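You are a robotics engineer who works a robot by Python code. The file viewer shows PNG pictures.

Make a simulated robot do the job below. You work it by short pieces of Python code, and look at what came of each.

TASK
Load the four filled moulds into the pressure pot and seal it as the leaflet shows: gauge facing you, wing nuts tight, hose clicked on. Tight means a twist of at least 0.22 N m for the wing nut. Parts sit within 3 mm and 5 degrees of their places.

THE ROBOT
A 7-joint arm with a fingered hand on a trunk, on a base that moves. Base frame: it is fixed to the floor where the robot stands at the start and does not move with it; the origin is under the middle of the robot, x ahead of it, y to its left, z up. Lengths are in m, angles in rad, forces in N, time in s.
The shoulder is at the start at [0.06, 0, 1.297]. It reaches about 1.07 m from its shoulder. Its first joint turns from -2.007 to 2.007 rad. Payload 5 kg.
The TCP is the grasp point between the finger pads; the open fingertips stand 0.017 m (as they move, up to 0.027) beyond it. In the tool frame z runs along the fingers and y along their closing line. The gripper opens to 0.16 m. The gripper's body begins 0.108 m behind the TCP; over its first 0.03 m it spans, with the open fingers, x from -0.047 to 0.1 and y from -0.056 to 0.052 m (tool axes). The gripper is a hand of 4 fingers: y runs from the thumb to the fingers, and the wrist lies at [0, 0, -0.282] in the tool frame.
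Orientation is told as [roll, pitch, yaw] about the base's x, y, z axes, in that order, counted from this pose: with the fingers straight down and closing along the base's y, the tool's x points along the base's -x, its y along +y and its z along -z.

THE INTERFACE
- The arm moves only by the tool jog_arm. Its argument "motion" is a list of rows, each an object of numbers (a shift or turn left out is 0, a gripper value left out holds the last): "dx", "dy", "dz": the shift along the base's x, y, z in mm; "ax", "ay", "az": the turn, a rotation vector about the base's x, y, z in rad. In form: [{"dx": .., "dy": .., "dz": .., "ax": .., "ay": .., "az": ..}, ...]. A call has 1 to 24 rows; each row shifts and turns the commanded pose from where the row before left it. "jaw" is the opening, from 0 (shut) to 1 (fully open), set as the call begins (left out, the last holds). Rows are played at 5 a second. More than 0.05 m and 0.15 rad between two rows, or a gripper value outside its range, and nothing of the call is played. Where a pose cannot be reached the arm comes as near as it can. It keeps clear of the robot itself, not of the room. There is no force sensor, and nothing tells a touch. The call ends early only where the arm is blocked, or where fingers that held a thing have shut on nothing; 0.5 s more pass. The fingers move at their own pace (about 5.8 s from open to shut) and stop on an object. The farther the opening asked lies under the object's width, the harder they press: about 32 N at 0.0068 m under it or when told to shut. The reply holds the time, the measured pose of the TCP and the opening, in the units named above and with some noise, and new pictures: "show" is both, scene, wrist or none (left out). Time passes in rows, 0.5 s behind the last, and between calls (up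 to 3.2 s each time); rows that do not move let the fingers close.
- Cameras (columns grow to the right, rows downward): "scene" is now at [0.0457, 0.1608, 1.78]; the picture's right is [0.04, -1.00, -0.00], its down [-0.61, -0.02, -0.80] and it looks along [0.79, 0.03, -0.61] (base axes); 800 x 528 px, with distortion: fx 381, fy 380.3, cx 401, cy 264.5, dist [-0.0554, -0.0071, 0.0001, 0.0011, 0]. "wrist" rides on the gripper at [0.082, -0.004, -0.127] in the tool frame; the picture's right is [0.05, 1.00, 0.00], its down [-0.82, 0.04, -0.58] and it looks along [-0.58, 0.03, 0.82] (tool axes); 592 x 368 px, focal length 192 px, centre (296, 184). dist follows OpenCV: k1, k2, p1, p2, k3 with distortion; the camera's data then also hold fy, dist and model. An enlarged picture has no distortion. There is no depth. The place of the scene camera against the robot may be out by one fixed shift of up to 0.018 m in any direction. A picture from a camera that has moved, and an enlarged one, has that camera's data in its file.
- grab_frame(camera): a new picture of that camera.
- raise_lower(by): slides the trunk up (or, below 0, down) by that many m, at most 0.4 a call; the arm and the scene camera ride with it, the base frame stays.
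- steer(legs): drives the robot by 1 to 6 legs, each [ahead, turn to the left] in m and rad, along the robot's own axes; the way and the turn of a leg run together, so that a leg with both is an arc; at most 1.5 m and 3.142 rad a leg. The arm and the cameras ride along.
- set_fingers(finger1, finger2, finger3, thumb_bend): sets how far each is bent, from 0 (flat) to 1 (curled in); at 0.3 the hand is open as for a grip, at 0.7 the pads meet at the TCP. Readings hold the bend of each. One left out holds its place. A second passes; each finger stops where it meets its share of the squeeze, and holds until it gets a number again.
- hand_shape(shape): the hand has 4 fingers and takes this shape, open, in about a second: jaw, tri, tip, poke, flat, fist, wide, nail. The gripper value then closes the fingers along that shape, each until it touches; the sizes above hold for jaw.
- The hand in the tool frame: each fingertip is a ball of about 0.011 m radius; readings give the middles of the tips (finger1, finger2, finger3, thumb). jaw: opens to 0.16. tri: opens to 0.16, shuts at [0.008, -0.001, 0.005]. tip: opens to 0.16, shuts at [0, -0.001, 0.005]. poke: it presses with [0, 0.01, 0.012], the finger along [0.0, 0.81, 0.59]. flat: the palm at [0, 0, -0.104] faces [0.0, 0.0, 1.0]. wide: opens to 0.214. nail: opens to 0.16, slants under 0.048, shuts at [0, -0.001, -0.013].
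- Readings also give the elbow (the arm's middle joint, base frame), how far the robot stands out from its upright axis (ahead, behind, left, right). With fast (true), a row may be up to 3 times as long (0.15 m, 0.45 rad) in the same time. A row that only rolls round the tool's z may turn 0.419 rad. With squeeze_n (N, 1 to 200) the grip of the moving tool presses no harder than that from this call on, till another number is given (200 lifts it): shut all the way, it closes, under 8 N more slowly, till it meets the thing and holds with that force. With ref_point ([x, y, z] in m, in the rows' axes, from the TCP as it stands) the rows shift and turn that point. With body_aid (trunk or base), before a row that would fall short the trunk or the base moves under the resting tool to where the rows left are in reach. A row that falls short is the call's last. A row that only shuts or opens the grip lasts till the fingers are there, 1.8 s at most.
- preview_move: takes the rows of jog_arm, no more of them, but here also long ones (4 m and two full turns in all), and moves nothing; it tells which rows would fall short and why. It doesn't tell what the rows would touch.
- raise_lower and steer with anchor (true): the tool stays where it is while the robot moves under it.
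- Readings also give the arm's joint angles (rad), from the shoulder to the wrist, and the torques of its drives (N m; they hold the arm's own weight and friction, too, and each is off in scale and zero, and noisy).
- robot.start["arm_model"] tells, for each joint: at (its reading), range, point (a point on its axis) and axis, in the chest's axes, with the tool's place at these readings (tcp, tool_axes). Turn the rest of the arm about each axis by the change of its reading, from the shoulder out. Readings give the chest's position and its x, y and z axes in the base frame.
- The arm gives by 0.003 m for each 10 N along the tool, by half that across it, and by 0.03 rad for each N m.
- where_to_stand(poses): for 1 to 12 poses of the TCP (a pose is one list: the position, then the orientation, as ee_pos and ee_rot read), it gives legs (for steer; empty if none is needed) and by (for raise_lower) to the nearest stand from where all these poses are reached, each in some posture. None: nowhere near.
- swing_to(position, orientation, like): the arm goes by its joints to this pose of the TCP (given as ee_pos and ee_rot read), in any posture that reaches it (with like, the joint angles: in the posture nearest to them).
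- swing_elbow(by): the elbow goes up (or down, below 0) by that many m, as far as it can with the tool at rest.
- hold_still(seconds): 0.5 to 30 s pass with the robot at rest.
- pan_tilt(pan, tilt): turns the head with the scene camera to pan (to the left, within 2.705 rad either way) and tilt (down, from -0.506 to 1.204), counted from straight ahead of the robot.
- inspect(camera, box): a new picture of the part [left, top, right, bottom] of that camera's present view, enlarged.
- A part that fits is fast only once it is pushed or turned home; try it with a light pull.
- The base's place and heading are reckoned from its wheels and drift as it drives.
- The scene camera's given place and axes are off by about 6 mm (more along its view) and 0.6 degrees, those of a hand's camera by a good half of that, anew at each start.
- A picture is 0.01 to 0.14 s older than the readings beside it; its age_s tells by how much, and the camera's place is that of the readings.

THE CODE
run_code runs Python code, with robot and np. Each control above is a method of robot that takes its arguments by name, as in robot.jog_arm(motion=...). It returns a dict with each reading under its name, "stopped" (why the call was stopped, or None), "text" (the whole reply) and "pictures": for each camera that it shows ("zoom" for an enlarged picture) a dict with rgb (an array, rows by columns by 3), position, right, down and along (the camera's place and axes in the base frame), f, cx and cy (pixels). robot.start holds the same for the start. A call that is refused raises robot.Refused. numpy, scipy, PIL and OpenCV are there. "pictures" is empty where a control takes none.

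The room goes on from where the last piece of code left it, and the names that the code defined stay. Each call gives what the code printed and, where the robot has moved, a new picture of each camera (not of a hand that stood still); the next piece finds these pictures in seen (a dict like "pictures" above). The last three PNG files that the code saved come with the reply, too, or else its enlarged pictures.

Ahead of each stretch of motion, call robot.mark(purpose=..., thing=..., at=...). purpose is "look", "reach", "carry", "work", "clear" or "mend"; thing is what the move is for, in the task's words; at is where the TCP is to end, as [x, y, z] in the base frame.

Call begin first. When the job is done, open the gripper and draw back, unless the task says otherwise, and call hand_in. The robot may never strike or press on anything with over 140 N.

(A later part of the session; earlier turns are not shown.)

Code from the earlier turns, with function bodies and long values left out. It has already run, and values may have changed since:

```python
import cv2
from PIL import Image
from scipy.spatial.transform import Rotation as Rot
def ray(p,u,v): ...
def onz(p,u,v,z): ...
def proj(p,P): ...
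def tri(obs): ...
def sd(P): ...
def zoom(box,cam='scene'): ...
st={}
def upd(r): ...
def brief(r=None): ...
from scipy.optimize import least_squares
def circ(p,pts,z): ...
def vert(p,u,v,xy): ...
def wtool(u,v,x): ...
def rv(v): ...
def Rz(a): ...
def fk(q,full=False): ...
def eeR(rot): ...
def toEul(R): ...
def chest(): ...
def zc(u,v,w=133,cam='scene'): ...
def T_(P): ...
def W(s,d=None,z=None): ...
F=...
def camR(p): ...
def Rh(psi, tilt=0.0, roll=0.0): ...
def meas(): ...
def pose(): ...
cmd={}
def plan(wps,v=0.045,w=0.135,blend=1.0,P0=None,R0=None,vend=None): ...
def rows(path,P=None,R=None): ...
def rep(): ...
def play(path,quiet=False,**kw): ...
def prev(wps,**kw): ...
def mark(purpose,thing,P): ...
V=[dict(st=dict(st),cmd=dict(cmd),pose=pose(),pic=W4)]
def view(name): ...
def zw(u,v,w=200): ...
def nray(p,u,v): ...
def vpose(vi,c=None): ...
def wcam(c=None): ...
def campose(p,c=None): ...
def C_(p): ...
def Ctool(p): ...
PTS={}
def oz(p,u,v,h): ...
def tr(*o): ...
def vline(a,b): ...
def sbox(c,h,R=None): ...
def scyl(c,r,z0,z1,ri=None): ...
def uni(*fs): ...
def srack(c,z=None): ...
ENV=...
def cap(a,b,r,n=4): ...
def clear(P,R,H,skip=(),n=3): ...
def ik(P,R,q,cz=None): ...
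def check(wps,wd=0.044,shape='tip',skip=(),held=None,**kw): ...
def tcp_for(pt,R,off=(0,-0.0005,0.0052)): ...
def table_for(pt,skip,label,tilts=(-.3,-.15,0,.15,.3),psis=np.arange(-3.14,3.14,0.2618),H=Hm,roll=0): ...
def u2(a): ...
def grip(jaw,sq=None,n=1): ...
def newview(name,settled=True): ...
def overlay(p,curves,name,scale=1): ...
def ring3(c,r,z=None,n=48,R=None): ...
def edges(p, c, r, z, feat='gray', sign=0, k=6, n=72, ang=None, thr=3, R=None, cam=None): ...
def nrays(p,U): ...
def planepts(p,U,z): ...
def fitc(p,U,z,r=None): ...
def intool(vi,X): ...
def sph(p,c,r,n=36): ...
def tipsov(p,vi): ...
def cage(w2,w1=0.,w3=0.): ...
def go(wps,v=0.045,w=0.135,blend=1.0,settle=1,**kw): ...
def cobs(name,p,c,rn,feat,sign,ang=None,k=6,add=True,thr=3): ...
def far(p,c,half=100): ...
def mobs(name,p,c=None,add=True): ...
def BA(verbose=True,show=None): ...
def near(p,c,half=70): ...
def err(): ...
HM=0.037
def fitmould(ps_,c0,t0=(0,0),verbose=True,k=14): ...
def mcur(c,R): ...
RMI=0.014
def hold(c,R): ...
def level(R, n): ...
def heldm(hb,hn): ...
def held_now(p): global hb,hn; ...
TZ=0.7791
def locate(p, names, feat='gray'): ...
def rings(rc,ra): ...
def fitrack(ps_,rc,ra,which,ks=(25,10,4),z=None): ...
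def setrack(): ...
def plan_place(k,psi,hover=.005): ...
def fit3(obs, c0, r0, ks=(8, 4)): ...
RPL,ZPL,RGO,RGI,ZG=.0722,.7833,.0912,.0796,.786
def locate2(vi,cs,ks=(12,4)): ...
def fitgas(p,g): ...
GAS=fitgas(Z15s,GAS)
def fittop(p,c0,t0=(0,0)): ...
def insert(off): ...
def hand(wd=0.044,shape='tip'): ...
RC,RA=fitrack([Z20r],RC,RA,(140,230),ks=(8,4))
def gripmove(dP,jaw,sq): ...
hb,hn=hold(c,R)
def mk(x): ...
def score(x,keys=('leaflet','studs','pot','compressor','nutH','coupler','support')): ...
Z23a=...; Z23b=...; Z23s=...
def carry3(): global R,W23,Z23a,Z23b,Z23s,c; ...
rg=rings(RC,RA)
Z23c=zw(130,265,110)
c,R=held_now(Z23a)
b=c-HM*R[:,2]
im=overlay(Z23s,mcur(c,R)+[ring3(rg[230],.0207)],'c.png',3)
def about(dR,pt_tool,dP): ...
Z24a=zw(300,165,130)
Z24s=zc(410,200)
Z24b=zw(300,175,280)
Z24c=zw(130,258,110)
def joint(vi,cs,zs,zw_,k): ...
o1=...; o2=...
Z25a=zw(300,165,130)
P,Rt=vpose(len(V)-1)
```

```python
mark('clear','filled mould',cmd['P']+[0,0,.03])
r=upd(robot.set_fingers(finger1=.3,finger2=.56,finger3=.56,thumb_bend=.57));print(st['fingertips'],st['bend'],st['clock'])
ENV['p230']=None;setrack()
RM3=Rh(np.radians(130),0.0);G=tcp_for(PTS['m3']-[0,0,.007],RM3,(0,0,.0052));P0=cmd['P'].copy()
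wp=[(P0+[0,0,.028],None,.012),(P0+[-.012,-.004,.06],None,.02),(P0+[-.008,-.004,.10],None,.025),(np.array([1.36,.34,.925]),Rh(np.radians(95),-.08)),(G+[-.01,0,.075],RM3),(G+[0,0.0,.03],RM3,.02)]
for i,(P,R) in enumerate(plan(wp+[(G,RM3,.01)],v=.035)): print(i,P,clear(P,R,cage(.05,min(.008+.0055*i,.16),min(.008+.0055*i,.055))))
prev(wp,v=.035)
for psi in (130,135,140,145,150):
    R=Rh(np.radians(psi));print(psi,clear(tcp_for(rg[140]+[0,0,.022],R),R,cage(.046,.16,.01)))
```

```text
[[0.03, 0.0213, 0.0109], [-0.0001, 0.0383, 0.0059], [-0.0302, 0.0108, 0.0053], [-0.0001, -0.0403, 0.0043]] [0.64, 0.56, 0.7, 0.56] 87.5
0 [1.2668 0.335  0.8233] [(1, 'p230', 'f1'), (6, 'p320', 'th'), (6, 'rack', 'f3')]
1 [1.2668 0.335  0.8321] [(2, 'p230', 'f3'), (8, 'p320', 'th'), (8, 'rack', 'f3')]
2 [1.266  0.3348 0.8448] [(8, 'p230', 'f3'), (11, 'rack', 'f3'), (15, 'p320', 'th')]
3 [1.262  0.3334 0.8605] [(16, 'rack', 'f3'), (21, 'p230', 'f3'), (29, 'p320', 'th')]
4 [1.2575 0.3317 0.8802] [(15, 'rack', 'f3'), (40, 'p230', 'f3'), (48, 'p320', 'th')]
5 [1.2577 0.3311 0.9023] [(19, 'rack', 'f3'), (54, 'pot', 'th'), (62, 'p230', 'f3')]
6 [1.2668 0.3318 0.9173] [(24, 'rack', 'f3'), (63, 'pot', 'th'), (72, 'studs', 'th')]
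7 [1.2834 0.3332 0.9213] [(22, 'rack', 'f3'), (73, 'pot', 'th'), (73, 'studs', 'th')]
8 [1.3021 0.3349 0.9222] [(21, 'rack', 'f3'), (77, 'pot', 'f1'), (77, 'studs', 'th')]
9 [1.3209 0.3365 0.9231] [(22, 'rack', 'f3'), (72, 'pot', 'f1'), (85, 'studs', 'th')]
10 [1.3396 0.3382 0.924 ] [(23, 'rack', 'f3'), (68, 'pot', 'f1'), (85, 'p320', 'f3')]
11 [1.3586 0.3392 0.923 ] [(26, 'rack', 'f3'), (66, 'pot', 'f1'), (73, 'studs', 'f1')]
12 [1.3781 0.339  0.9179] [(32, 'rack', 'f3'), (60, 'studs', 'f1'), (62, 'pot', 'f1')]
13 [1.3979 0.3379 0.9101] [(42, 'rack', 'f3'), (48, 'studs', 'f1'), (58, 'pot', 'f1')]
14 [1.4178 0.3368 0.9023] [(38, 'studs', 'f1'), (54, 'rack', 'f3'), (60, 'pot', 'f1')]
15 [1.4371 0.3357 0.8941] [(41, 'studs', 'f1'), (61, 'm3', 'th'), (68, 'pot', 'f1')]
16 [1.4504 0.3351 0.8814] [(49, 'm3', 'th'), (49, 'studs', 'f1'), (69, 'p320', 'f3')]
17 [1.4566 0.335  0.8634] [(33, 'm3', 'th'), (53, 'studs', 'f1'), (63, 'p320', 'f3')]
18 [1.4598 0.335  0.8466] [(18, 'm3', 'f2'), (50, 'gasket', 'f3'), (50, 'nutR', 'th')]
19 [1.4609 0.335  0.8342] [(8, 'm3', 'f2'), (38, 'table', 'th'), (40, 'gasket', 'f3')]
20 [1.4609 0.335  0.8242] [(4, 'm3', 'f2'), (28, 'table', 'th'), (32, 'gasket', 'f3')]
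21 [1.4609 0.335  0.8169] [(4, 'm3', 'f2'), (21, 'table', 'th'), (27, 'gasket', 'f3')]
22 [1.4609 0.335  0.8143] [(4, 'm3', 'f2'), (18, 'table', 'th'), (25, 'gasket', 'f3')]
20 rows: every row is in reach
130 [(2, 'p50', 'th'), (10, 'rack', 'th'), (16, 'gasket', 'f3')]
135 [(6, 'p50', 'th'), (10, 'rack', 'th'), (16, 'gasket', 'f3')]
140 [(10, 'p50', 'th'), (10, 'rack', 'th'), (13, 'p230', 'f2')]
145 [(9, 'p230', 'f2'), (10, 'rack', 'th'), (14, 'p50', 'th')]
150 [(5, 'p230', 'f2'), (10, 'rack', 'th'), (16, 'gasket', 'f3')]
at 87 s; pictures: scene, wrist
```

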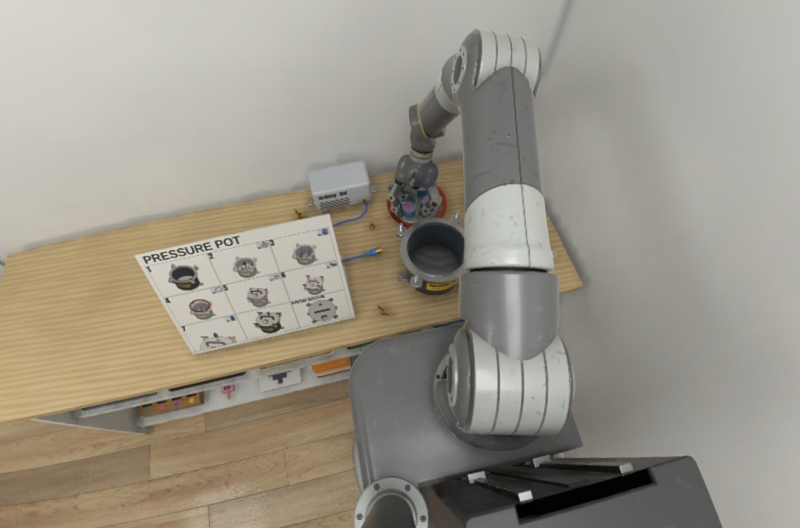

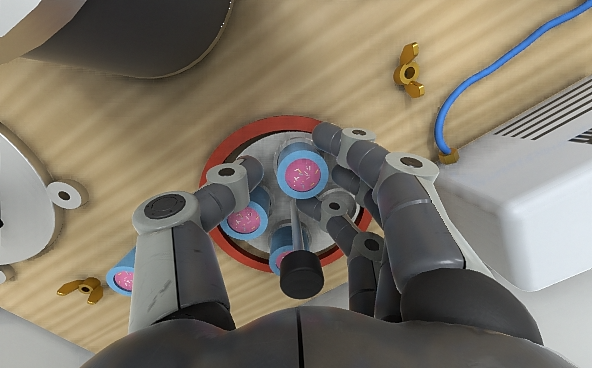

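```python
mark('reach','filled mould',G)
go(wp,v=.035);print(st['fingertips'],st['bend'])
W26=newview('v26');Z26a=zw(297,140,160);Z26s=zc(418,195);Z26b=zw(130,100,220)
c,R=fitmould([Z26a],PTS['m3']);print(PTS['m3'])
```

```text
t 92.2 stop None | cmd [1.4609 0.335  0.8443] fk-cmd [-1.  -1.3 -1.7] ee-cmd [-1.3 -1.2 -2.2] rot err [ 0.001  0.003 -0.   ] w 0.1168
   q [0.592, 1.175, 0.351, 1.395, -0.733, 0.775, -2.532] tau [-1.72, -27.54, 2.3, -8.96, -0.18, 0.01, 0.12] chest z 1.2973 elbow [1.425 0.066 1.411]
[[0.0301, 0.0884, 0.0065], [-0.0001, 0.0383, 0.0059], [-0.0299, 0.038, 0.0056], [-0.0001, -0.0403, 0.0043]] [0.31, 0.56, 0.56, 0.56]
cam-derived minus cmd [-1.3 -2.4 -1.2] [0.0017 0.0026 0.0034] readings minus cmd [-1.2 -1.3 -2. ] [ 0.0012  0.0034 -0.0002]
top [1.4598 0.3343 0.8155] tilt [-0.001 -0.   ] bottom [1.4598 0.3342 0.7785] inl 288 288
[1.4609 0.335  0.8161]
at 92 s; pictures: scene, wrist, 202_zoom.png, 203_zoom.png, 204_zoom.png
```

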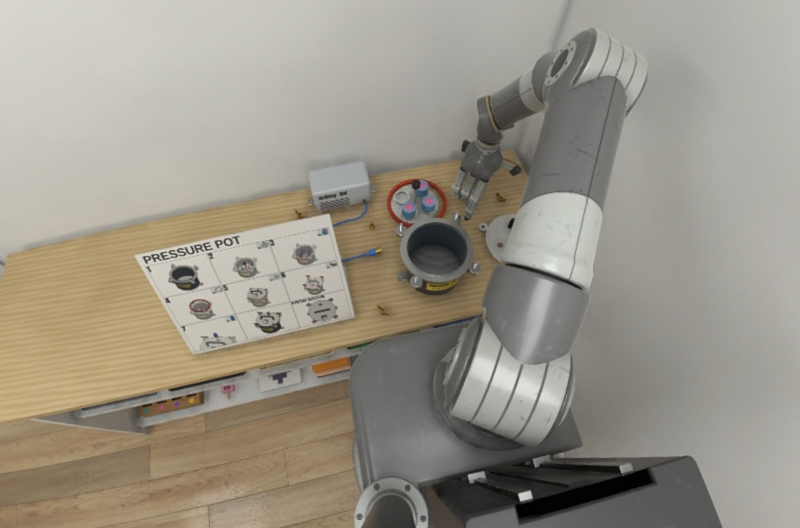

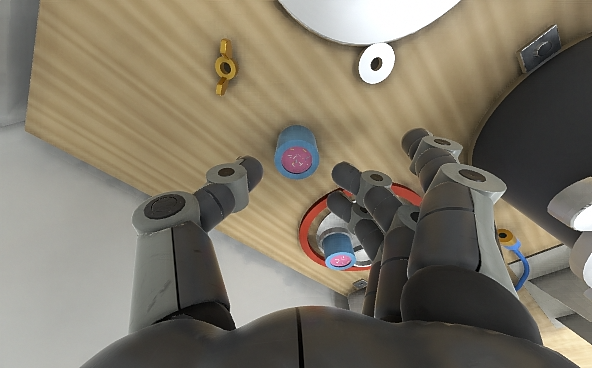

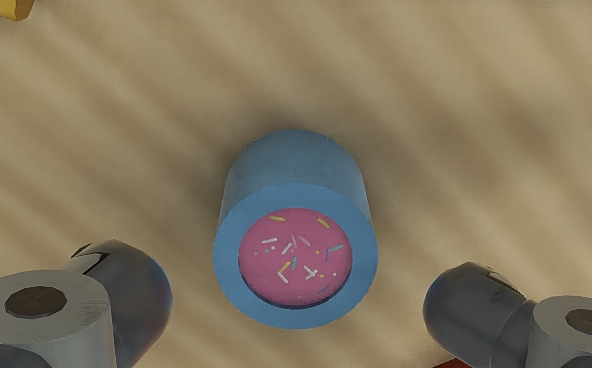

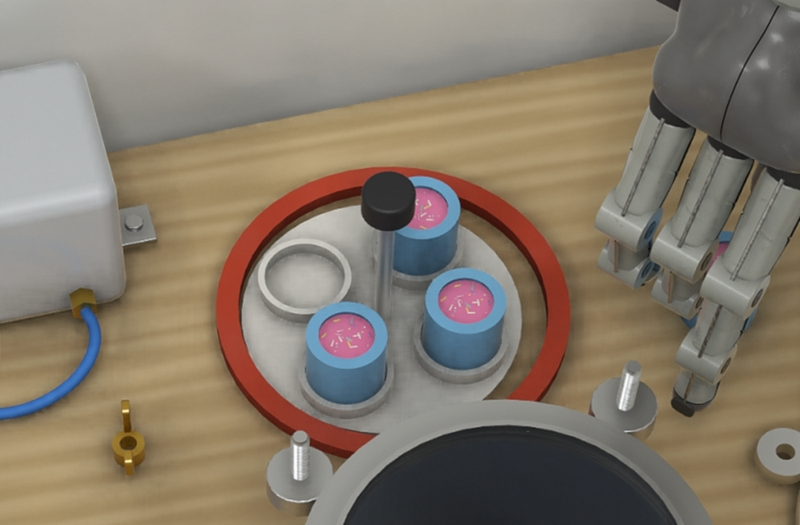

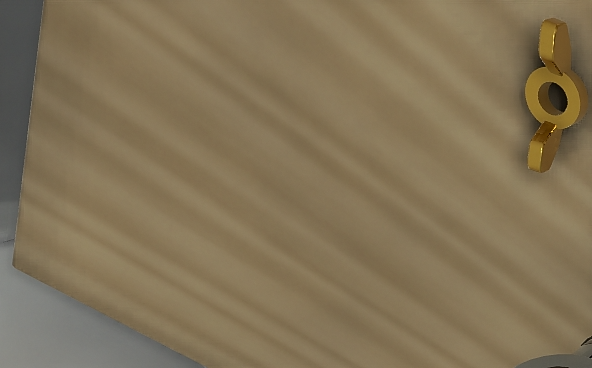

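```python
mobs('m3',Z26a,c);F['nutR'].append((Z26b,552.5,99))
G=tcp_for(c-[0,0,.0075],RM3,(-0.0005,0,.0052))-err()*0.8
go([(G+[0,0,0.015],RM3,.014),(G,RM3)],v=0.01,blend=0.7,settle=0)
r=upd(robot.set_fingers(finger2=.66,finger3=.68,thumb_bend=.66));print(st['fingertips'],st['bend'],st['clock'])
r=upd(robot.hold_still(seconds=1.0));print(st['fingertips'],st['bend'],st['clock'])
W27=newview('v27');Z27a=zw(300,170,130)
c,R=fitmould([Z27a],c);hb,hn=hold(c,R);print(hb,hn,hb+hn*.03)
```

```text
m3 wrist 21 [1.4598 0.3343 0.0201] 72/72
t 93.4 stop None | cmd [1.4611 0.3352 0.8145] fk-cmd [-0.9 -0.8 -2.1] ee-cmd [-1.4 -0.3 -2.5] rot err [0.001 0.003 0.001] w 0.119
   q [0.581, 1.239, 0.339, 1.351, -0.738, 0.749, -2.524] tau [-2.02, -28.41, 2.21, -8.24, -0.19, 0.0, 0.18] chest z 1.2973 elbow [1.424 0.074 1.389]
[[0.0299, 0.0904, 0.0057], [0.0007, 0.0323, 0.0089], [-0.0299, 0.0307, 0.0081], [-0.0002, -0.0282, 0.0047]] [0.3, 0.59, 0.59, 0.63] 94.7
[[0.0299, 0.0904, 0.0057], [-0.0004, 0.0337, 0.0079], [-0.0303, 0.024, 0.0072], [0.0003, -0.0236, 0.0046]] [0.3, 0.58, 0.63, 0.64] 95.7
cam-derived minus cmd [-3.  -1.5 -2.6] [0.0012 0.0034 0.0045] readings minus cmd [ 0.  -0.8 -0.9] [0.0011 0.0031 0.    ]
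top [1.4546 0.3303 0.8167] tilt [ 0.045 -0.056] bottom [1.4566 0.332  0.7798] inl 287 288
[-0.0004  0.0041  0.0333] [-0.0047  0.0733 -0.9973] [-0.0006  0.0063  0.0034]
at 96 s; pictures: scene, wrist, 210_zoom.png
```

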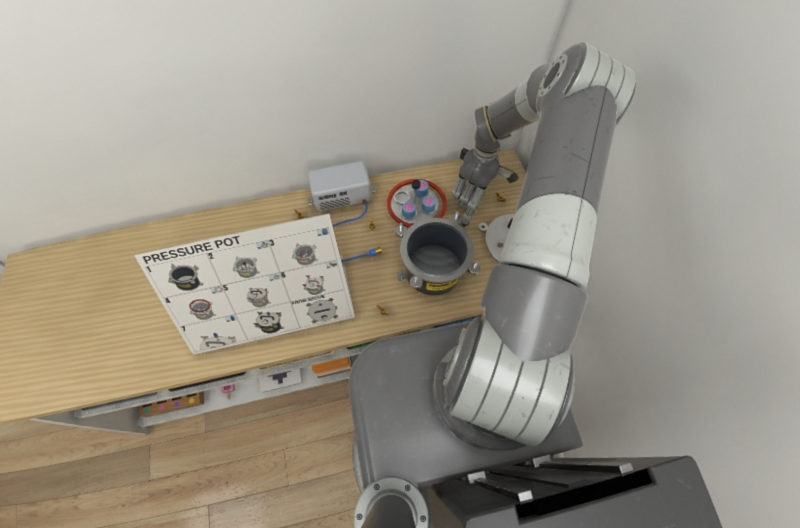

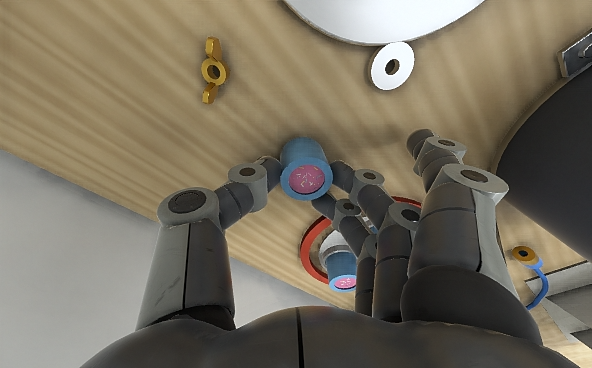

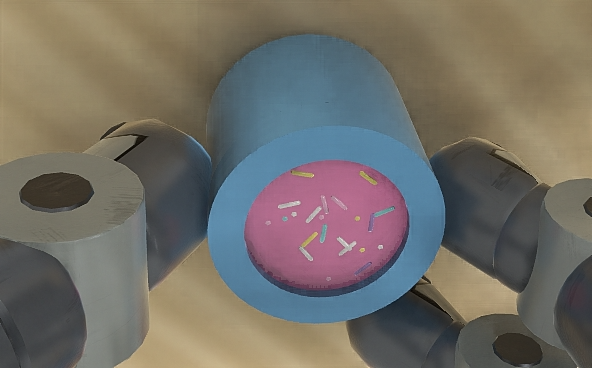

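```python
r=upd(robot.set_fingers(finger3=.635));print(st['fingertips'],st['bend'],st['clock'])
W28=newview('v28');Z28a=zw(303,170,130)
c,R=held_now(Z28a);print(hb+hn*.03)
ENV.pop('m3',None);PP,RP=plan_place(140,140,.006);P0=cmd['P'].copy();R1=level(cmd['R'],hn)
Hh=cage(.04,.16,.025);Hh['th']=hand(.024,'jaw')['th'];Hh['held']=np.array(heldm(hb,hn))
wp=[(P0+[0,0,.006],None,.004),(P0+[-0.002,0.002,0.04],R1,0.013),(np.r_[1.40,.385,.874],plan_place(140,132)[1]),(np.r_[1.33,.44,.874],plan_place(140,125)[1]),(np.r_[1.265,.435,.872],plan_place(140,130)[1]),(PP+[-0.003,0.004,0.03],RP),(PP,RP,0.011)]
for i,(P,R) in enumerate(plan(wp,v=.025)): print(i,P,clear(P,R,Hh))
prev(wp,v=.025)
```

```text
[[0.0299, 0.0904, 0.0057], [0.0004, 0.0344, 0.0092], [-0.0291, 0.0244, 0.0065], [0.0005, -0.0245, 0.0058]] [0.3, 0.58, 0.63, 0.66] 96.5
cam-derived minus cmd [-2.9 -1.4 -2.5] [0.0013 0.0034 0.0045] readings minus cmd [ 0.  -0.8 -0.9] [0.0011 0.0031 0.    ]
top [1.4551 0.3308 0.8159] tilt [ 0.015 -0.021] bottom [1.4559 0.3313 0.7789] inl 283 286
in hand [-0.0004  0.0051  0.0342] [-0.0049  0.0275 -0.9996]
[-0.0006  0.0059  0.0042]
0 [1.4611 0.3352 0.8155] [(2, 'table', 'held'), (32, 'gasket', 'f3'), (32, 'lid', 'f1')]
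1 [1.461  0.3352 0.8189] [(5, 'table', 'held'), (34, 'gasket', 'f3'), (34, 'lid', 'f1')]
2 [1.4607 0.3356 0.8269] [(13, 'table', 'held'), (39, 'gasket', 'f3'), (40, 'lid', 'f1')]
3 [1.46   0.3363 0.8386] [(25, 'table', 'held'), (48, 'gasket', 'f3'), (48, 'lid', 'held')]
4 [1.4565 0.3392 0.8502] [(37, 'table', 'held'), (45, 'studs', 'f1'), (56, 'gasket', 'held')]
5 [1.445  0.3486 0.8588] [(41, 'studs', 'f1'), (46, 'table', 'held'), (52, 'gasket', 'held')]
6 [1.4271 0.3631 0.8651] [(43, 'studs', 'f1'), (48, 'gasket', 'held'), (52, 'table', 'held')]
7 [1.4087 0.3779 0.8706] [(41, 'rack', 'f3'), (47, 'p50', 'f3'), (50, 'p320', 'f1')]
8 [1.39   0.3929 0.8736] [(27, 'rack', 'f3'), (35, 'p50', 'held'), (41, 'p320', 'f1')]
9 [1.3709 0.4079 0.874 ] [(20, 'rack', 'f2'), (22, 'p50', 'held'), (39, 'p320', 'f1')]
10 [1.3517 0.423  0.874 ] [(1, 'rack', 'f1'), (20, 'p50', 'held'), (29, 'wallB', 'palm')]
11 [1.3315 0.4345 0.8738] [(-6, 'rack', 'f1'), (18, 'wallB', 'palm'), (19, 'p50', 'held')]
12 [1.3089 0.4382 0.8733] [(10, 'rack', 'f1'), (14, 'wallB', 'palm'), (19, 'p50', 'held')]
13 [1.285  0.4362 0.8725] [(15, 'wallB', 'palm'), (21, 'p50', 'held'), (30, 'rack', 'f1')]
14 [1.2675 0.427  0.8691] [(24, 'wallB', 'palm'), (25, 'p50', 'held'), (29, 'rack', 'held')]
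15 [1.2601 0.4127 0.8619] [(21, 'rack', 'held'), (25, 'p50', 'held'), (32, 'compressor', 'f3')]
16 [1.2591 0.4044 0.8522] [(21, 'rack', 'held'), (24, 'p50', 'held'), (25, 'p230', 'held')]
17 [1.2601 0.4028 0.8417] [(16, 'rack', 'held'), (18, 'p50', 'th'), (19, 'p230', 'f1')]
18 [1.2609 0.4018 0.834 ] [(9, 'rack', 'held'), (14, 'p50', 'th'), (15, 'p230', 'f1')]
19 [1.2611 0.4014 0.8313] [(6, 'rack', 'held'), (12, 'p50', 'th'), (14, 'p230', 'f1')]
20 rows: every row is in reach
at 97 s; pictures: scene, wrist, 214_zoom.png
```

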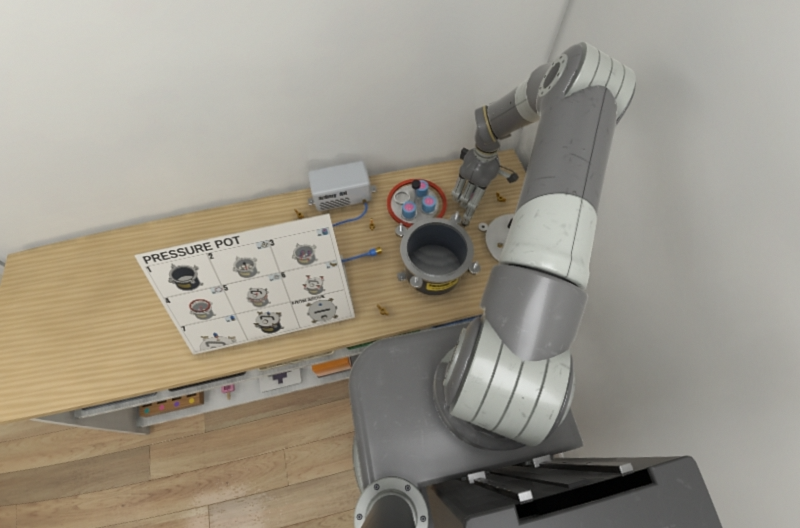

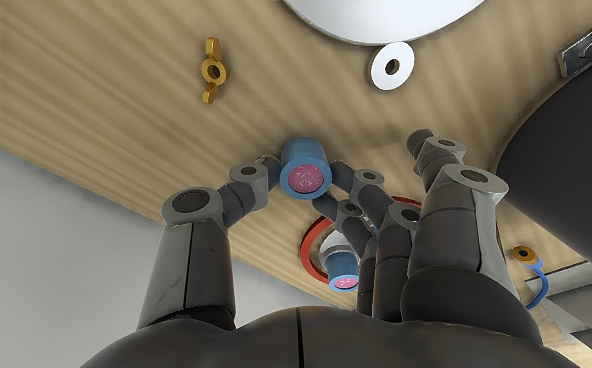

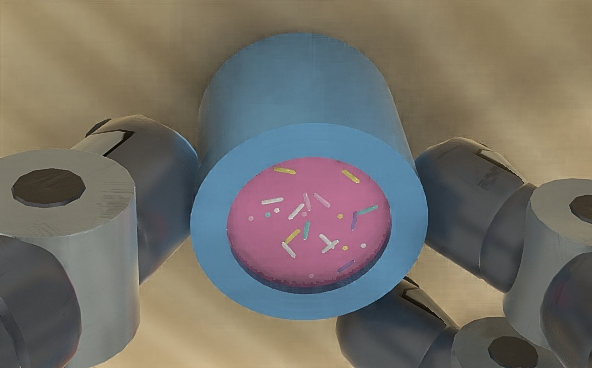

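```python
wp=[(P0+[0,0,.006],None,.004),(P0+[-0.002,0.002,0.04],R1,0.015),(np.r_[1.39,.39,.912],plan_place(140,134)[1]),(np.r_[1.33,.422,.916],plan_place(140,136)[1]),(np.r_[1.275,.42,.912],plan_place(140,140)[1]),(PP+[-0.003,0.005,0.055],RP),(PP+[-0.001,0.001,0.02],RP,.018),(PP,RP,0.01)]
print([clear(P,R,Hh)[0] for P,R in plan(wp,v=.027)])
mark('carry','filled mould',PP-[0,0,.014])
go(wp,v=0.027,settle=2);print(st['fingertips'])
W29=newview('v29');Z29a=zw(303,165,130);Z29s=zc(410,195);Z29b=zw(303,110,260)
c,R=held_now(Z29a)
```

```text
[(2, 'table', 'held'), (5, 'table', 'held'), (14, 'table', 'held'), (28, 'table', 'held'), (42, 'studs', 'f1'), (38, 'studs', 'f1'), (42, 'studs', 'f1'), (47, 'rack', 'f3'), (41, 'rack', 'f3'), (37, 'rack', 'f3'), (27, 'rack', 'f2'), (20, 'rack', 'held'), (15, 'rack', 'held'), (16, 'rack', 'held'), (16, 'rack', 'held'), (15, 'rack', 'held'), (20, 'rack', 'held'), (15, 'rack', 'held'), (8, 'rack', 'held'), (6, 'rack', 'held')]
t 101.0 stop None | cmd [1.2611 0.4014 0.8313] fk-cmd [-0.2  0.2 -1.1] ee-cmd [ 0.3  0.4 -1.7] rot err [-0.002  0.001  0.002] w 0.1017
   q [0.274, 1.258, 0.393, 1.26, -0.764, 0.871, -2.445] tau [-1.54, -30.13, 3.06, -9.34, -0.13, 0.03, 0.15] chest z 1.2973 elbow [1.319 0.123 1.383]
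[[0.0299, 0.0904, 0.0057], [0.0001, 0.0361, 0.0087], [-0.0291, 0.0244, 0.0065], [0.0005, -0.023, 0.0044]]
cam-derived minus cmd [-0.9 -1.2 -1.5] [-0.0045  0.0002  0.0039] readings minus cmd [ 0.1  0.3 -1.4] [-0.002   0.0008  0.002 ]
top [1.2553 0.395  0.8329] tilt [ 0.03  -0.017] bottom [1.2559 0.3961 0.7959] inl 170 174
in hand [-0.0004  0.0061  0.0342] [ 0.002   0.0638 -0.998 ]
at 101 s; pictures: scene, wrist, 219_zoom.png, 220_zoom.png, 221_zoom.png
```

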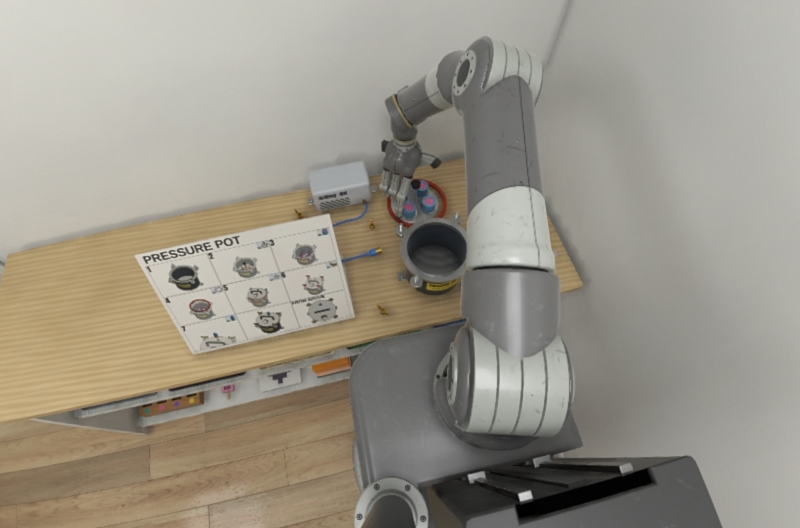

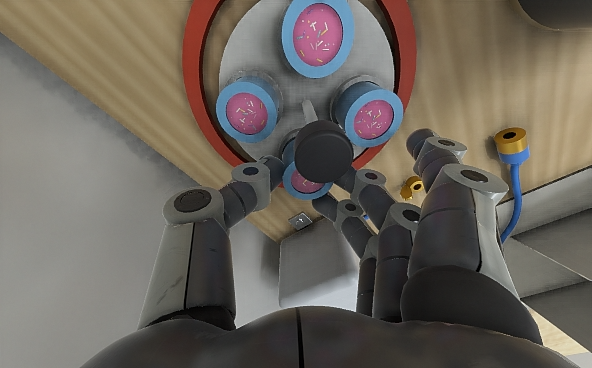

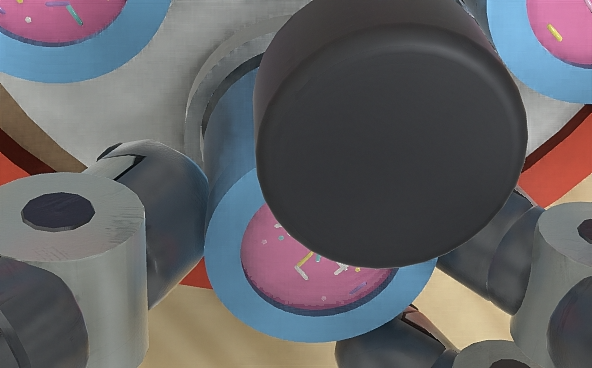

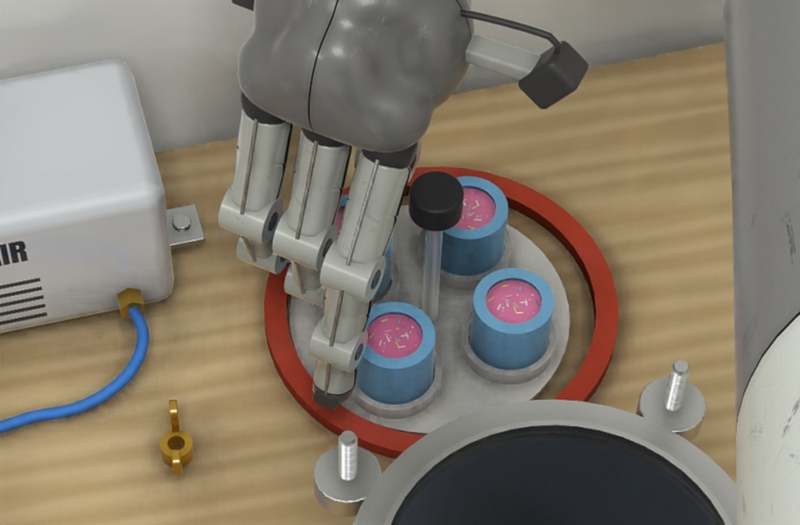

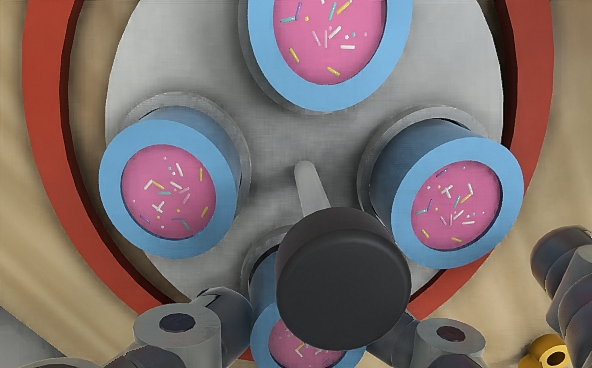

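```python
Z29c=zw(318,45,130)
r140=cobs('x',Z26s,rg[140],'ring','gray',1,add=False)[:3];print(rg[140]);rg[140]=r140
PM={}
for k in (50,230,320):
    c0=rg[k]+[0,0,.029];U=np.vstack([edges(Z26s,c0,.02,c0[2],'cyan',-1,k=4,ang=far(Z26s,c0,85)),edges(Z26s,c0,.02,c0[2],'gray',-1,k=3,ang=near(Z26s,c0,80),thr=1)])
    o,n=fitc(Z26s,U,c0[2]);print(k,o,n,rg[k]);PM[k]=np.r_[o[:2],c0[2]]
def loc4(a,b,c_):
    locate2(len(V)-1,[(a,rg[140],.02071,'gray',1,near(a,rg[140],90),1),(b,PM[50],.02004,'cyan',-1,far(b,PM[50],90),1),(b,PM[230],.02004,'cyan',-1,far(b,PM[230],90),1),(c_,PM[320],.02004,'cyan',-1,None,1)])
    c,R=held_now(a);b_=c-HM*R[:,2];print('offset',(b_-rg[140])*1000);return c,R,b_-rg[140]
c,R,o=loc4(Z29a,Z29b,Z29c)
overlay(Z29a,mcur(c,R)+[ring3(rg[140],.0207),ring3(PM[50],.02),ring3(PM[230],.02)],'a.png',1.5);
```

```text
x scene None [1.2567 0.3969 0.0207] 68/68
[1.2568 0.3972 0.7913]
50 [1.3189 0.4031 0.0201] 99/106 [1.3184 0.4032 0.7913]
230 [1.2626 0.3359 0.0201] 144/144 [1.2628 0.3356 0.7913]
320 [1.3252 0.3417 0.0201] 144/144 [1.3244 0.3416 0.7913]
view corr [ 1.2  1.2 -1.1  0.7 -0.2 -0.1] ['4/30', '72/72', '71/72', '52/52']
top [1.2565 0.3963 0.8318] tilt [ 0.03  -0.018] bottom [1.2571 0.3975 0.7948] inl 171 174
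in hand [-0.0004  0.0061  0.0342] [ 0.0021  0.0639 -0.998 ]
offset [0.4431 0.5574 3.526 ]
at 101 s; pictures: a.png
```

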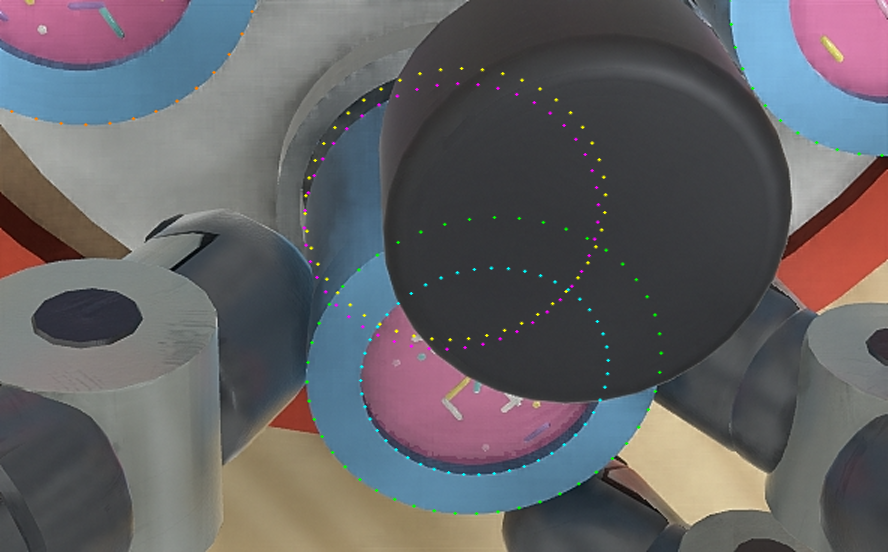

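```python
insert(np.array([.0001,.0001,.0037]))
W30=newview('v30');Z30a=zw(303,165,130);Z30s=zc(410,195);print(st['fingertips'])
P,Rt=vpose(len(V)-1);print('expected top',P+Rt@(hb+HM*hn));x=fittop(Z30a,P+Rt@(hb+HM*hn));print(rg[140])
```

```text
t 102.4 stop None | cmd [1.261  0.4013 0.8204] fk-cmd [ 1.5 -1.2 -2.2] ee-cmd [-1.7 -2.  -1.2] rot err [-0.006 -0.     0.001] w 0.1015
   q [0.271, 1.281, 0.387, 1.246, -0.766, 0.862, -2.442] tau [-1.56, -28.75, 3.16, -9.15, -0.08, 0.01, 0.24] chest z 1.2972 elbow [1.317 0.126 1.373]
cam-derived minus cmd [-3.  -1.3 -1.7] [-0.0046  0.0027  0.0051] readings minus cmd [-0.1 -1.6 -1.7] [-0.0062 -0.0005  0.0015]
[[0.0299, 0.0904, 0.0057], [0.0001, 0.0361, 0.0087], [-0.0291, 0.0244, 0.0065], [-0.0005, -0.023, 0.0048]]
expected top [1.2544 0.3936 0.8217]
top [1.2543 0.3933 0.8234] tilt [-0.007 -0.066] 107 110
[1.2567 0.3969 0.7913]
at 102 s; pictures: scene, wrist, 226_zoom.png, 227_zoom.png
```

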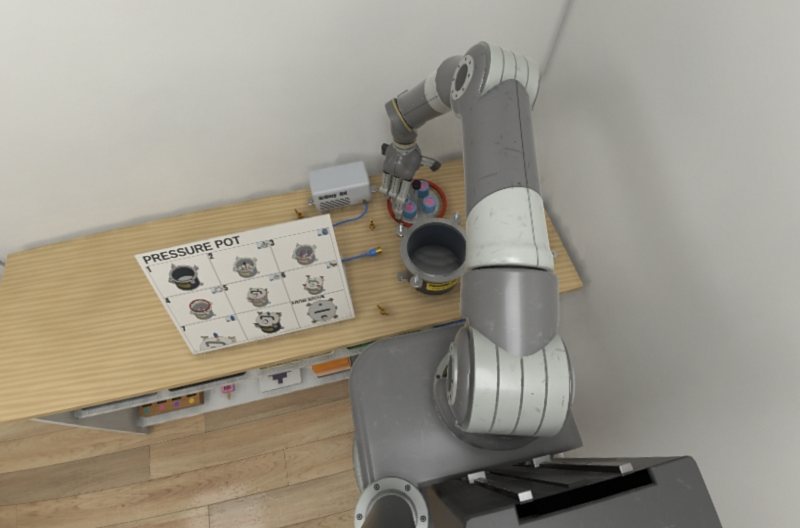

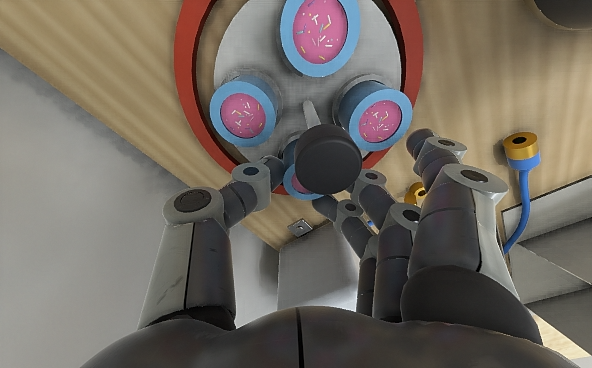

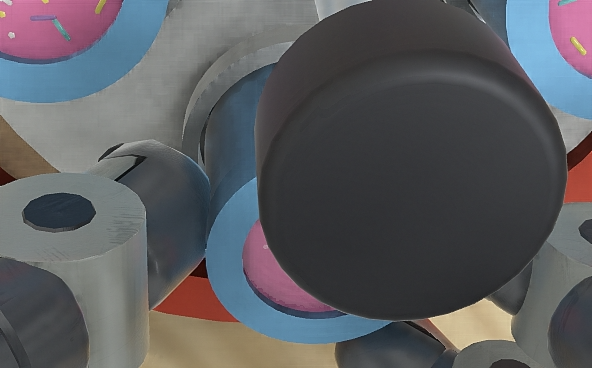

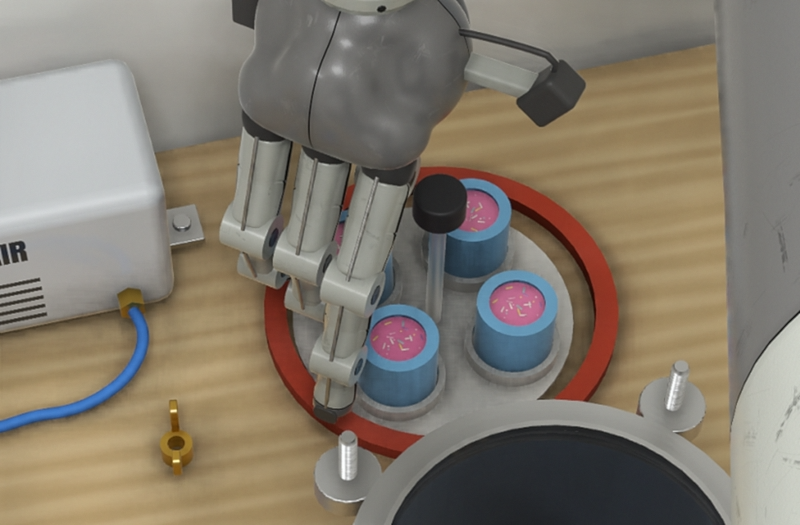

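```python
mark('clear','filled mould',cmd['P']+[0,0,.03])
r=upd(robot.set_fingers(finger2=.53,finger3=.56,thumb_bend=.59));print(st['fingertips'],st['bend'],st['clock'])
Z31s=zc(410,195)
d=[]
for k in (50,230,320):
    c0=PM[k]+[.0017,-.0015,0];U=np.vstack([edges(Z31s,c0,.02,c0[2],'cyan',-1,k=6,ang=far(Z31s,c0,85)),edges(Z31s,c0,.02,c0[2],'gray',-1,k=4,ang=near(Z31s,c0,80),thr=1)])
    o,n=fitc(Z31s,U,c0[2],.02004);print(k,o,n);d.append(o[:2]-PM[k][:2])
RC=RC+np.mean(d,0);ENV['p140']=None;setrack();print(RC)
RK=Rh(np.radians(100));GK=tcp_for(np.r_[RC,TZ+.0955],RK,(.0095,0,.0052));P0=cmd['P'].copy()
wp=[(P0+[0,0,.025],None,.012),(P0+[-.003,.004,.085],None,.03),(GK+[-.01,.005,.037],Rh(np.radians(110))),(GK+[0,0,.028],RK,.015)]
print([clear(P,R,cage(.06,.16,.055))[0] for P,R in plan(wp,v=.027)])
```

```text
[[0.0299, 0.0904, 0.0057], [0.0001, 0.0462, 0.0077], [-0.0298, 0.0342, 0.0073], [-0.0002, -0.0339, 0.0037]] [0.3, 0.52, 0.58, 0.6] 103.7
50 [1.3202 0.4012 0.02  ] 99/108
230 [1.2641 0.3338 0.02  ] 113/127
320 [1.3266 0.3398 0.02  ] 144/144
[1.292  0.3674]
[(4, 'p140', 'f2'), (5, 'p140', 'f2'), (13, 'p140', 'f2'), (32, 'p140', 'f2'), (37, 'rack', 'f2'), (40, 'rack', 'f2'), (37, 'rack', 'th'), (32, 'rack', 'th'), (29, 'rack', 'th'), (27, 'rack', 'th'), (26, 'rack', 'th'), (25, 'rack', 'f2')]
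at 104 s; pictures: scene, wrist, 230_zoom.png
```

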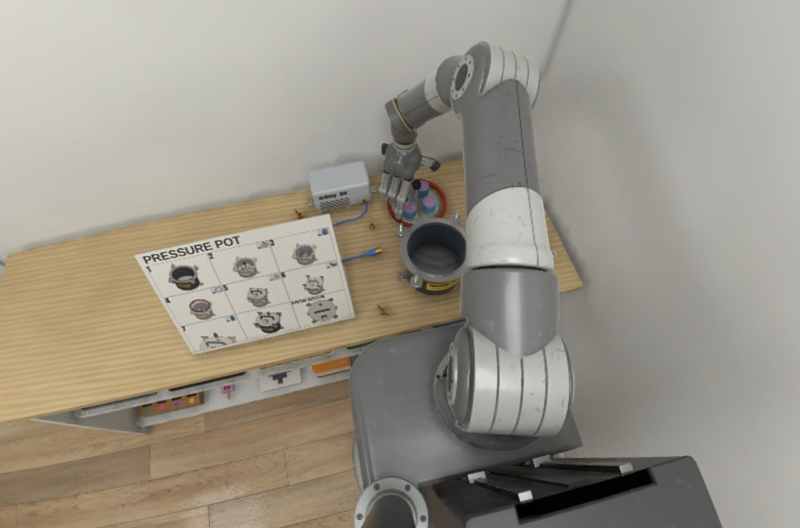

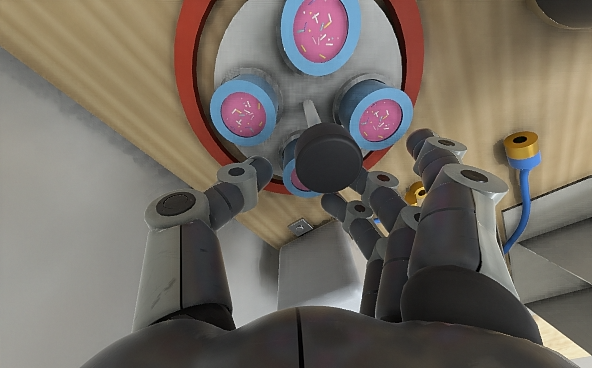

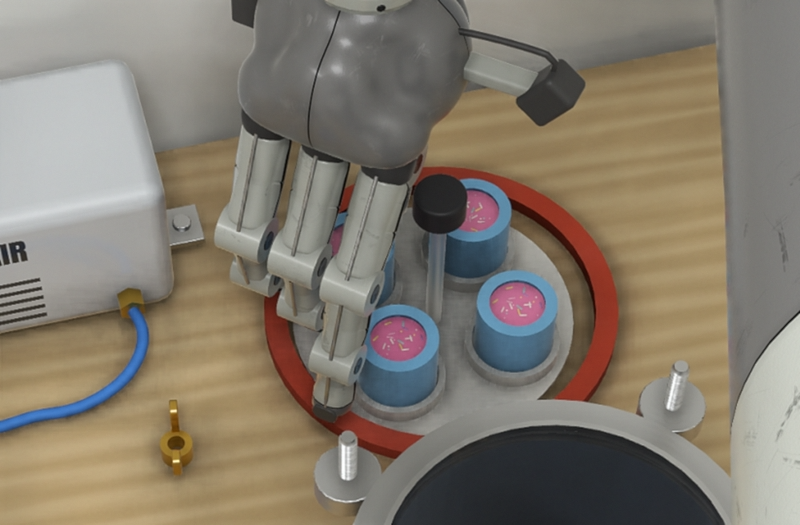

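```python
mark('reach','rack with the four moulds',GK)
go(wp,v=.027,jaw=0.42);print(st['fingertips'])
W31=newview('v31');Z31a=zw(300,115,220);Z31k=zw(298,155,99);Z31s=zc(425,225,170)
```

```text
t 106.4 stop None | cmd [1.2904 0.3768 0.9078] fk-cmd [-0.5  0.  -1.5] ee-cmd [-0.4 -0.7 -3.1] rot err [0.002 0.002 0.004] w 0.066
   q [0.267, 1.026, 0.281, 1.47, -0.588, 0.81, -1.829] tau [-2.37, -27.38, 1.08, -10.06, -0.26, -0.05, 0.19] chest z 1.2973 elbow [1.313 0.094 1.467]
[[0.03, 0.0444, 0.0058], [-0.0003, 0.0433, 0.0061], [-0.0298, 0.0436, 0.0062], [0.0004, -0.0461, 0.0039]]
cam-derived minus cmd [-1.9 -0.5 -2.5] [0.002  0.0013 0.0051] readings minus cmd [-0.4 -0.3 -2.3] [0.0022 0.002  0.004 ]
at 106 s; pictures: scene, wrist, 234_zoom.png, 235_zoom.png, 236_zoom.png
```

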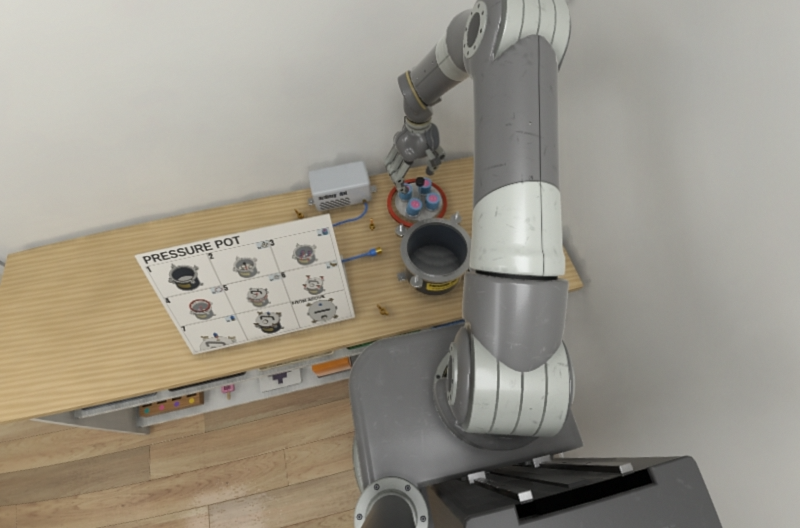

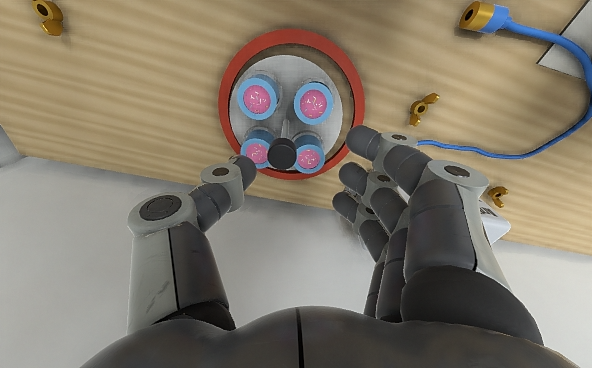

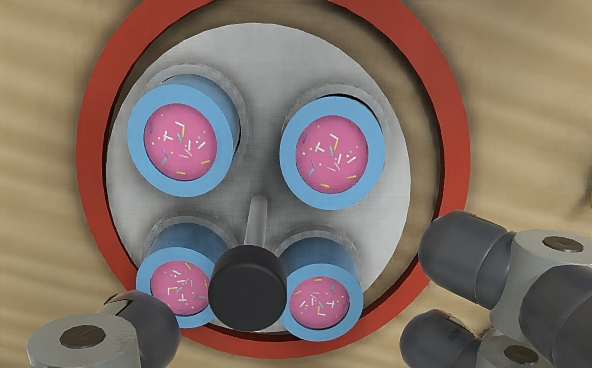

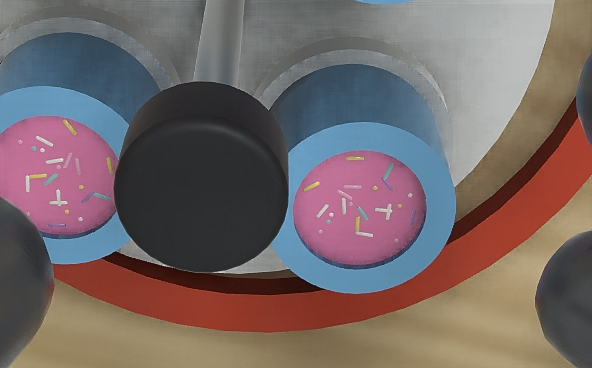

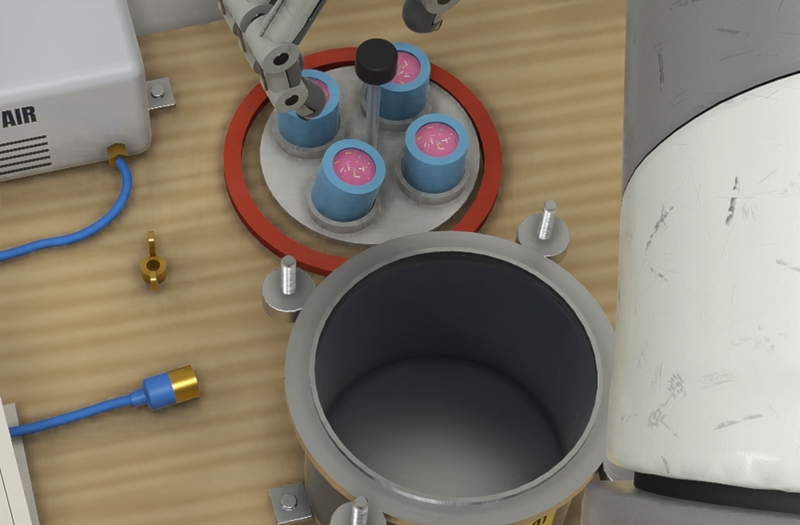

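```python
Z31m=zw(313,100,99);Z31t=zc(415,200);Z31n=zw(258,97,99)
c0=oz(Z31a,332,154,.044);c230,R230=fitmould([Z31m],c0,(0,0.1),k=25)
x=fittop(Z31m,c230,Rot.from_matrix(R230).as_rotvec()[:2])
tops={}
for k,p,(u,v) in ((320,Z31a,(180,141)),(50,Z31a,(180,287)),(140,Z31k,(360,208))): tops[k]=fittop(p,oz(p,u,v,.0412))
overlay(Z31m,mcur(c230,R230),'a.png',1.5);Image.fromarray(cv2.resize(Z31t['rgb'][120:450,220:620],None,fx=2,fy=2,interpolation=cv2.INTER_CUBIC)).save('b.png')
```

```text
top [1.2813 0.3391 0.8223] tilt [0.097 0.099] bottom [1.2777 0.3427 0.7857] inl 244 276
top [1.2814 0.3391 0.8216] tilt [0.148 0.186] 216 216
top [1.3385 0.3487 0.8196] tilt [-0.001  0.002] 216 216
top [1.3311 0.41   0.8198] tilt [0.    0.002] 125 151
top [1.2683 0.4031 0.8194] tilt [0.004 0.002] 209 212
at 106 s; pictures: a.png, b.png
```

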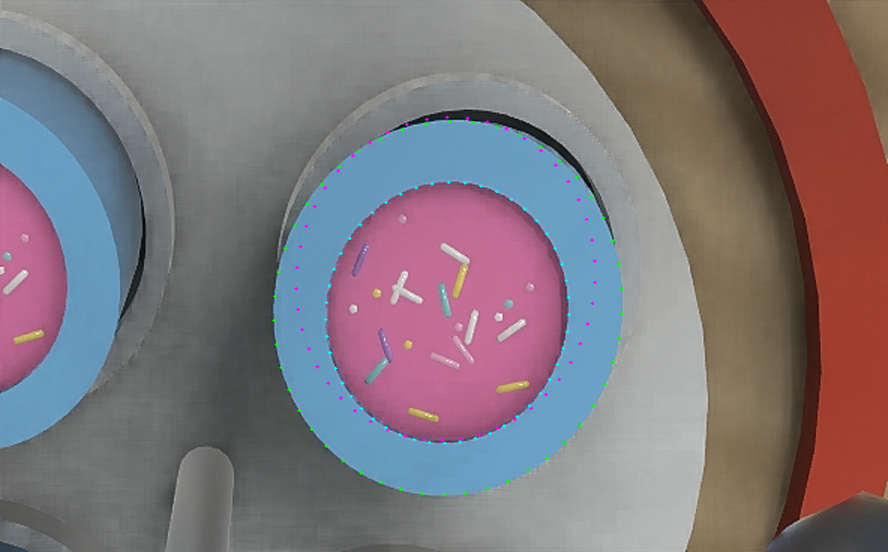

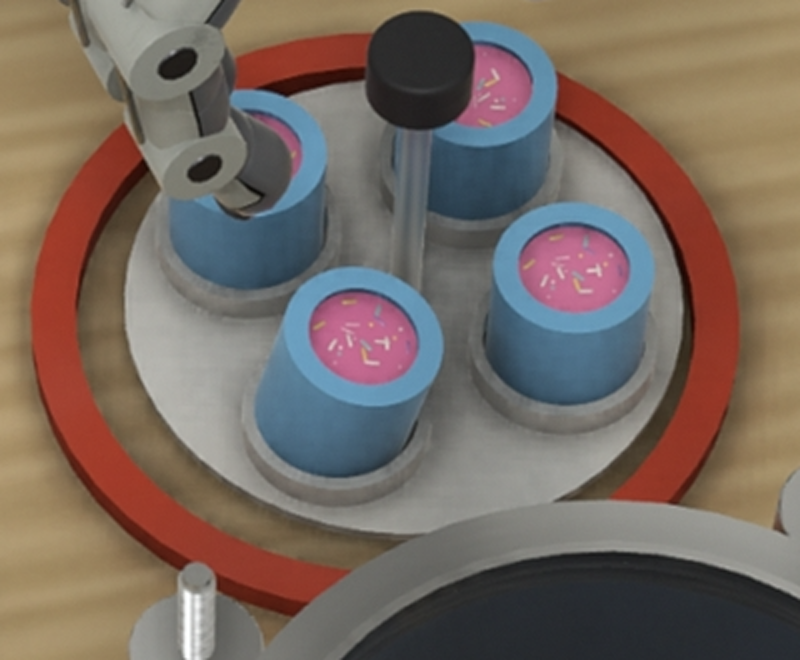

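```python
ZR=.7913
def ringout(p,c,k=8):
    c=np.array(c[:2])
    for kk in (k,4):
        U=edges(p,c,.0240,ZPL,'gray',0,k=kk,ang=near(p,c,80),thr=.8);o,n=fitc(p,U,ZPL,.0240);c=o[:2]
    return o,n
def topscene(p,c0):
    for kk in (8,4):
        U=np.vstack([edges(p,c0,.02,c0[2],'cyan',-1,k=kk,ang=far(p,c0,85)),edges(p,c0,.02,c0[2],'gray',-1,k=min(kk,5),ang=near(p,c0,80),thr=1)])
        o,n=fitc(p,U,c0[2],.02004);c0=np.r_[o[:2],c0[2]]
    return c0,n
PM={k:topscene(Z31t,np.r_[tops[k][:2],.8203])[0] for k in tops};print(PM)
locate2(len(V)-1,[(Z31n,PM[320],.02004,'cyan',-1,far(Z31n,PM[320],90),1),(Z31k,PM[140],.02004,'cyan',-1,far(Z31k,PM[140],90),1),(Z31a,PM[50],.02004,'cyan',-1,far(Z31a,PM[50],90),1)])
x=fittop(Z31m,x[:3],x[3:]);n=rv([x[3],x[4],0])[:,2];b=x[:3]-HM*n
r0=PM[320]+PM[140]-PM[50];r0[2]=ZR
U=edges(Z31m,r0,.02071,ZR,'gray',1,k=8,ang=(215,290));print('inner',fitc(Z31m,U,ZR,.02071),'outer',ringout(Z31t,r0),'from others',r0,'bottom',b)
U=edges(Z31a,(PM[320]+PM[140])/2,RPL,ZPL,'blue',-1,k=6);o,nn=fitc(Z31a,U,ZPL,RPL);print('plate',o,nn);RC=o[:2]
RA=np.mean([np.degrees(np.arctan2(*(PM[k][:2]-RC)[::-1]))%360-k+50 for k in PM]);print(RA,rings(RC,RA)[230]);setrack()
overlay(Z31m,mcur(x[:3],rv([x[3],x[4],0]))+[ring3(rings(RC,RA)[230],.0207),ring3(rings(RC,RA)[230],.024)],'a.png',1.5)
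im=overlay(Z31t,mcur(x[:3],rv([x[3],x[4],0]))+[ring3(rings(RC,RA)[230],.0207)],'b.png',4);Image.fromarray(im[950:1520,1250:1900]).save('b.png')
GAS=fitgas(Z31t,GAS+[.002,.002]);print(GAS);ENV['gasket']=scyl(GAS,.091,TZ,ZG,.0795)
```

```text
{320: array([1.3392, 0.3491, 0.8203]), 50: array([1.3317, 0.4103, 0.8203]), 140: array([1.2691, 0.4032, 0.8203])}
view corr [ 0.7  0.7  0.2 -0.7  0.   1.9] ['72/72', '66/67', '33/38']
top [1.2821 0.3396 0.8219] tilt [0.147 0.186] 216 216
inner (array([1.2775, 0.3418, 0.0207]), '72/72') outer (array([1.277 , 0.3411, 0.024 ]), '65/72') from others [1.2766 0.342  0.7913] bottom [1.2753 0.345  0.7859]
plate [1.3046 0.3765 0.0722] 45/60
51.984990408471525 [1.2777 0.342  0.7913]
[1.2977 0.3711]
at 106 s; pictures: a.png, b.png
```

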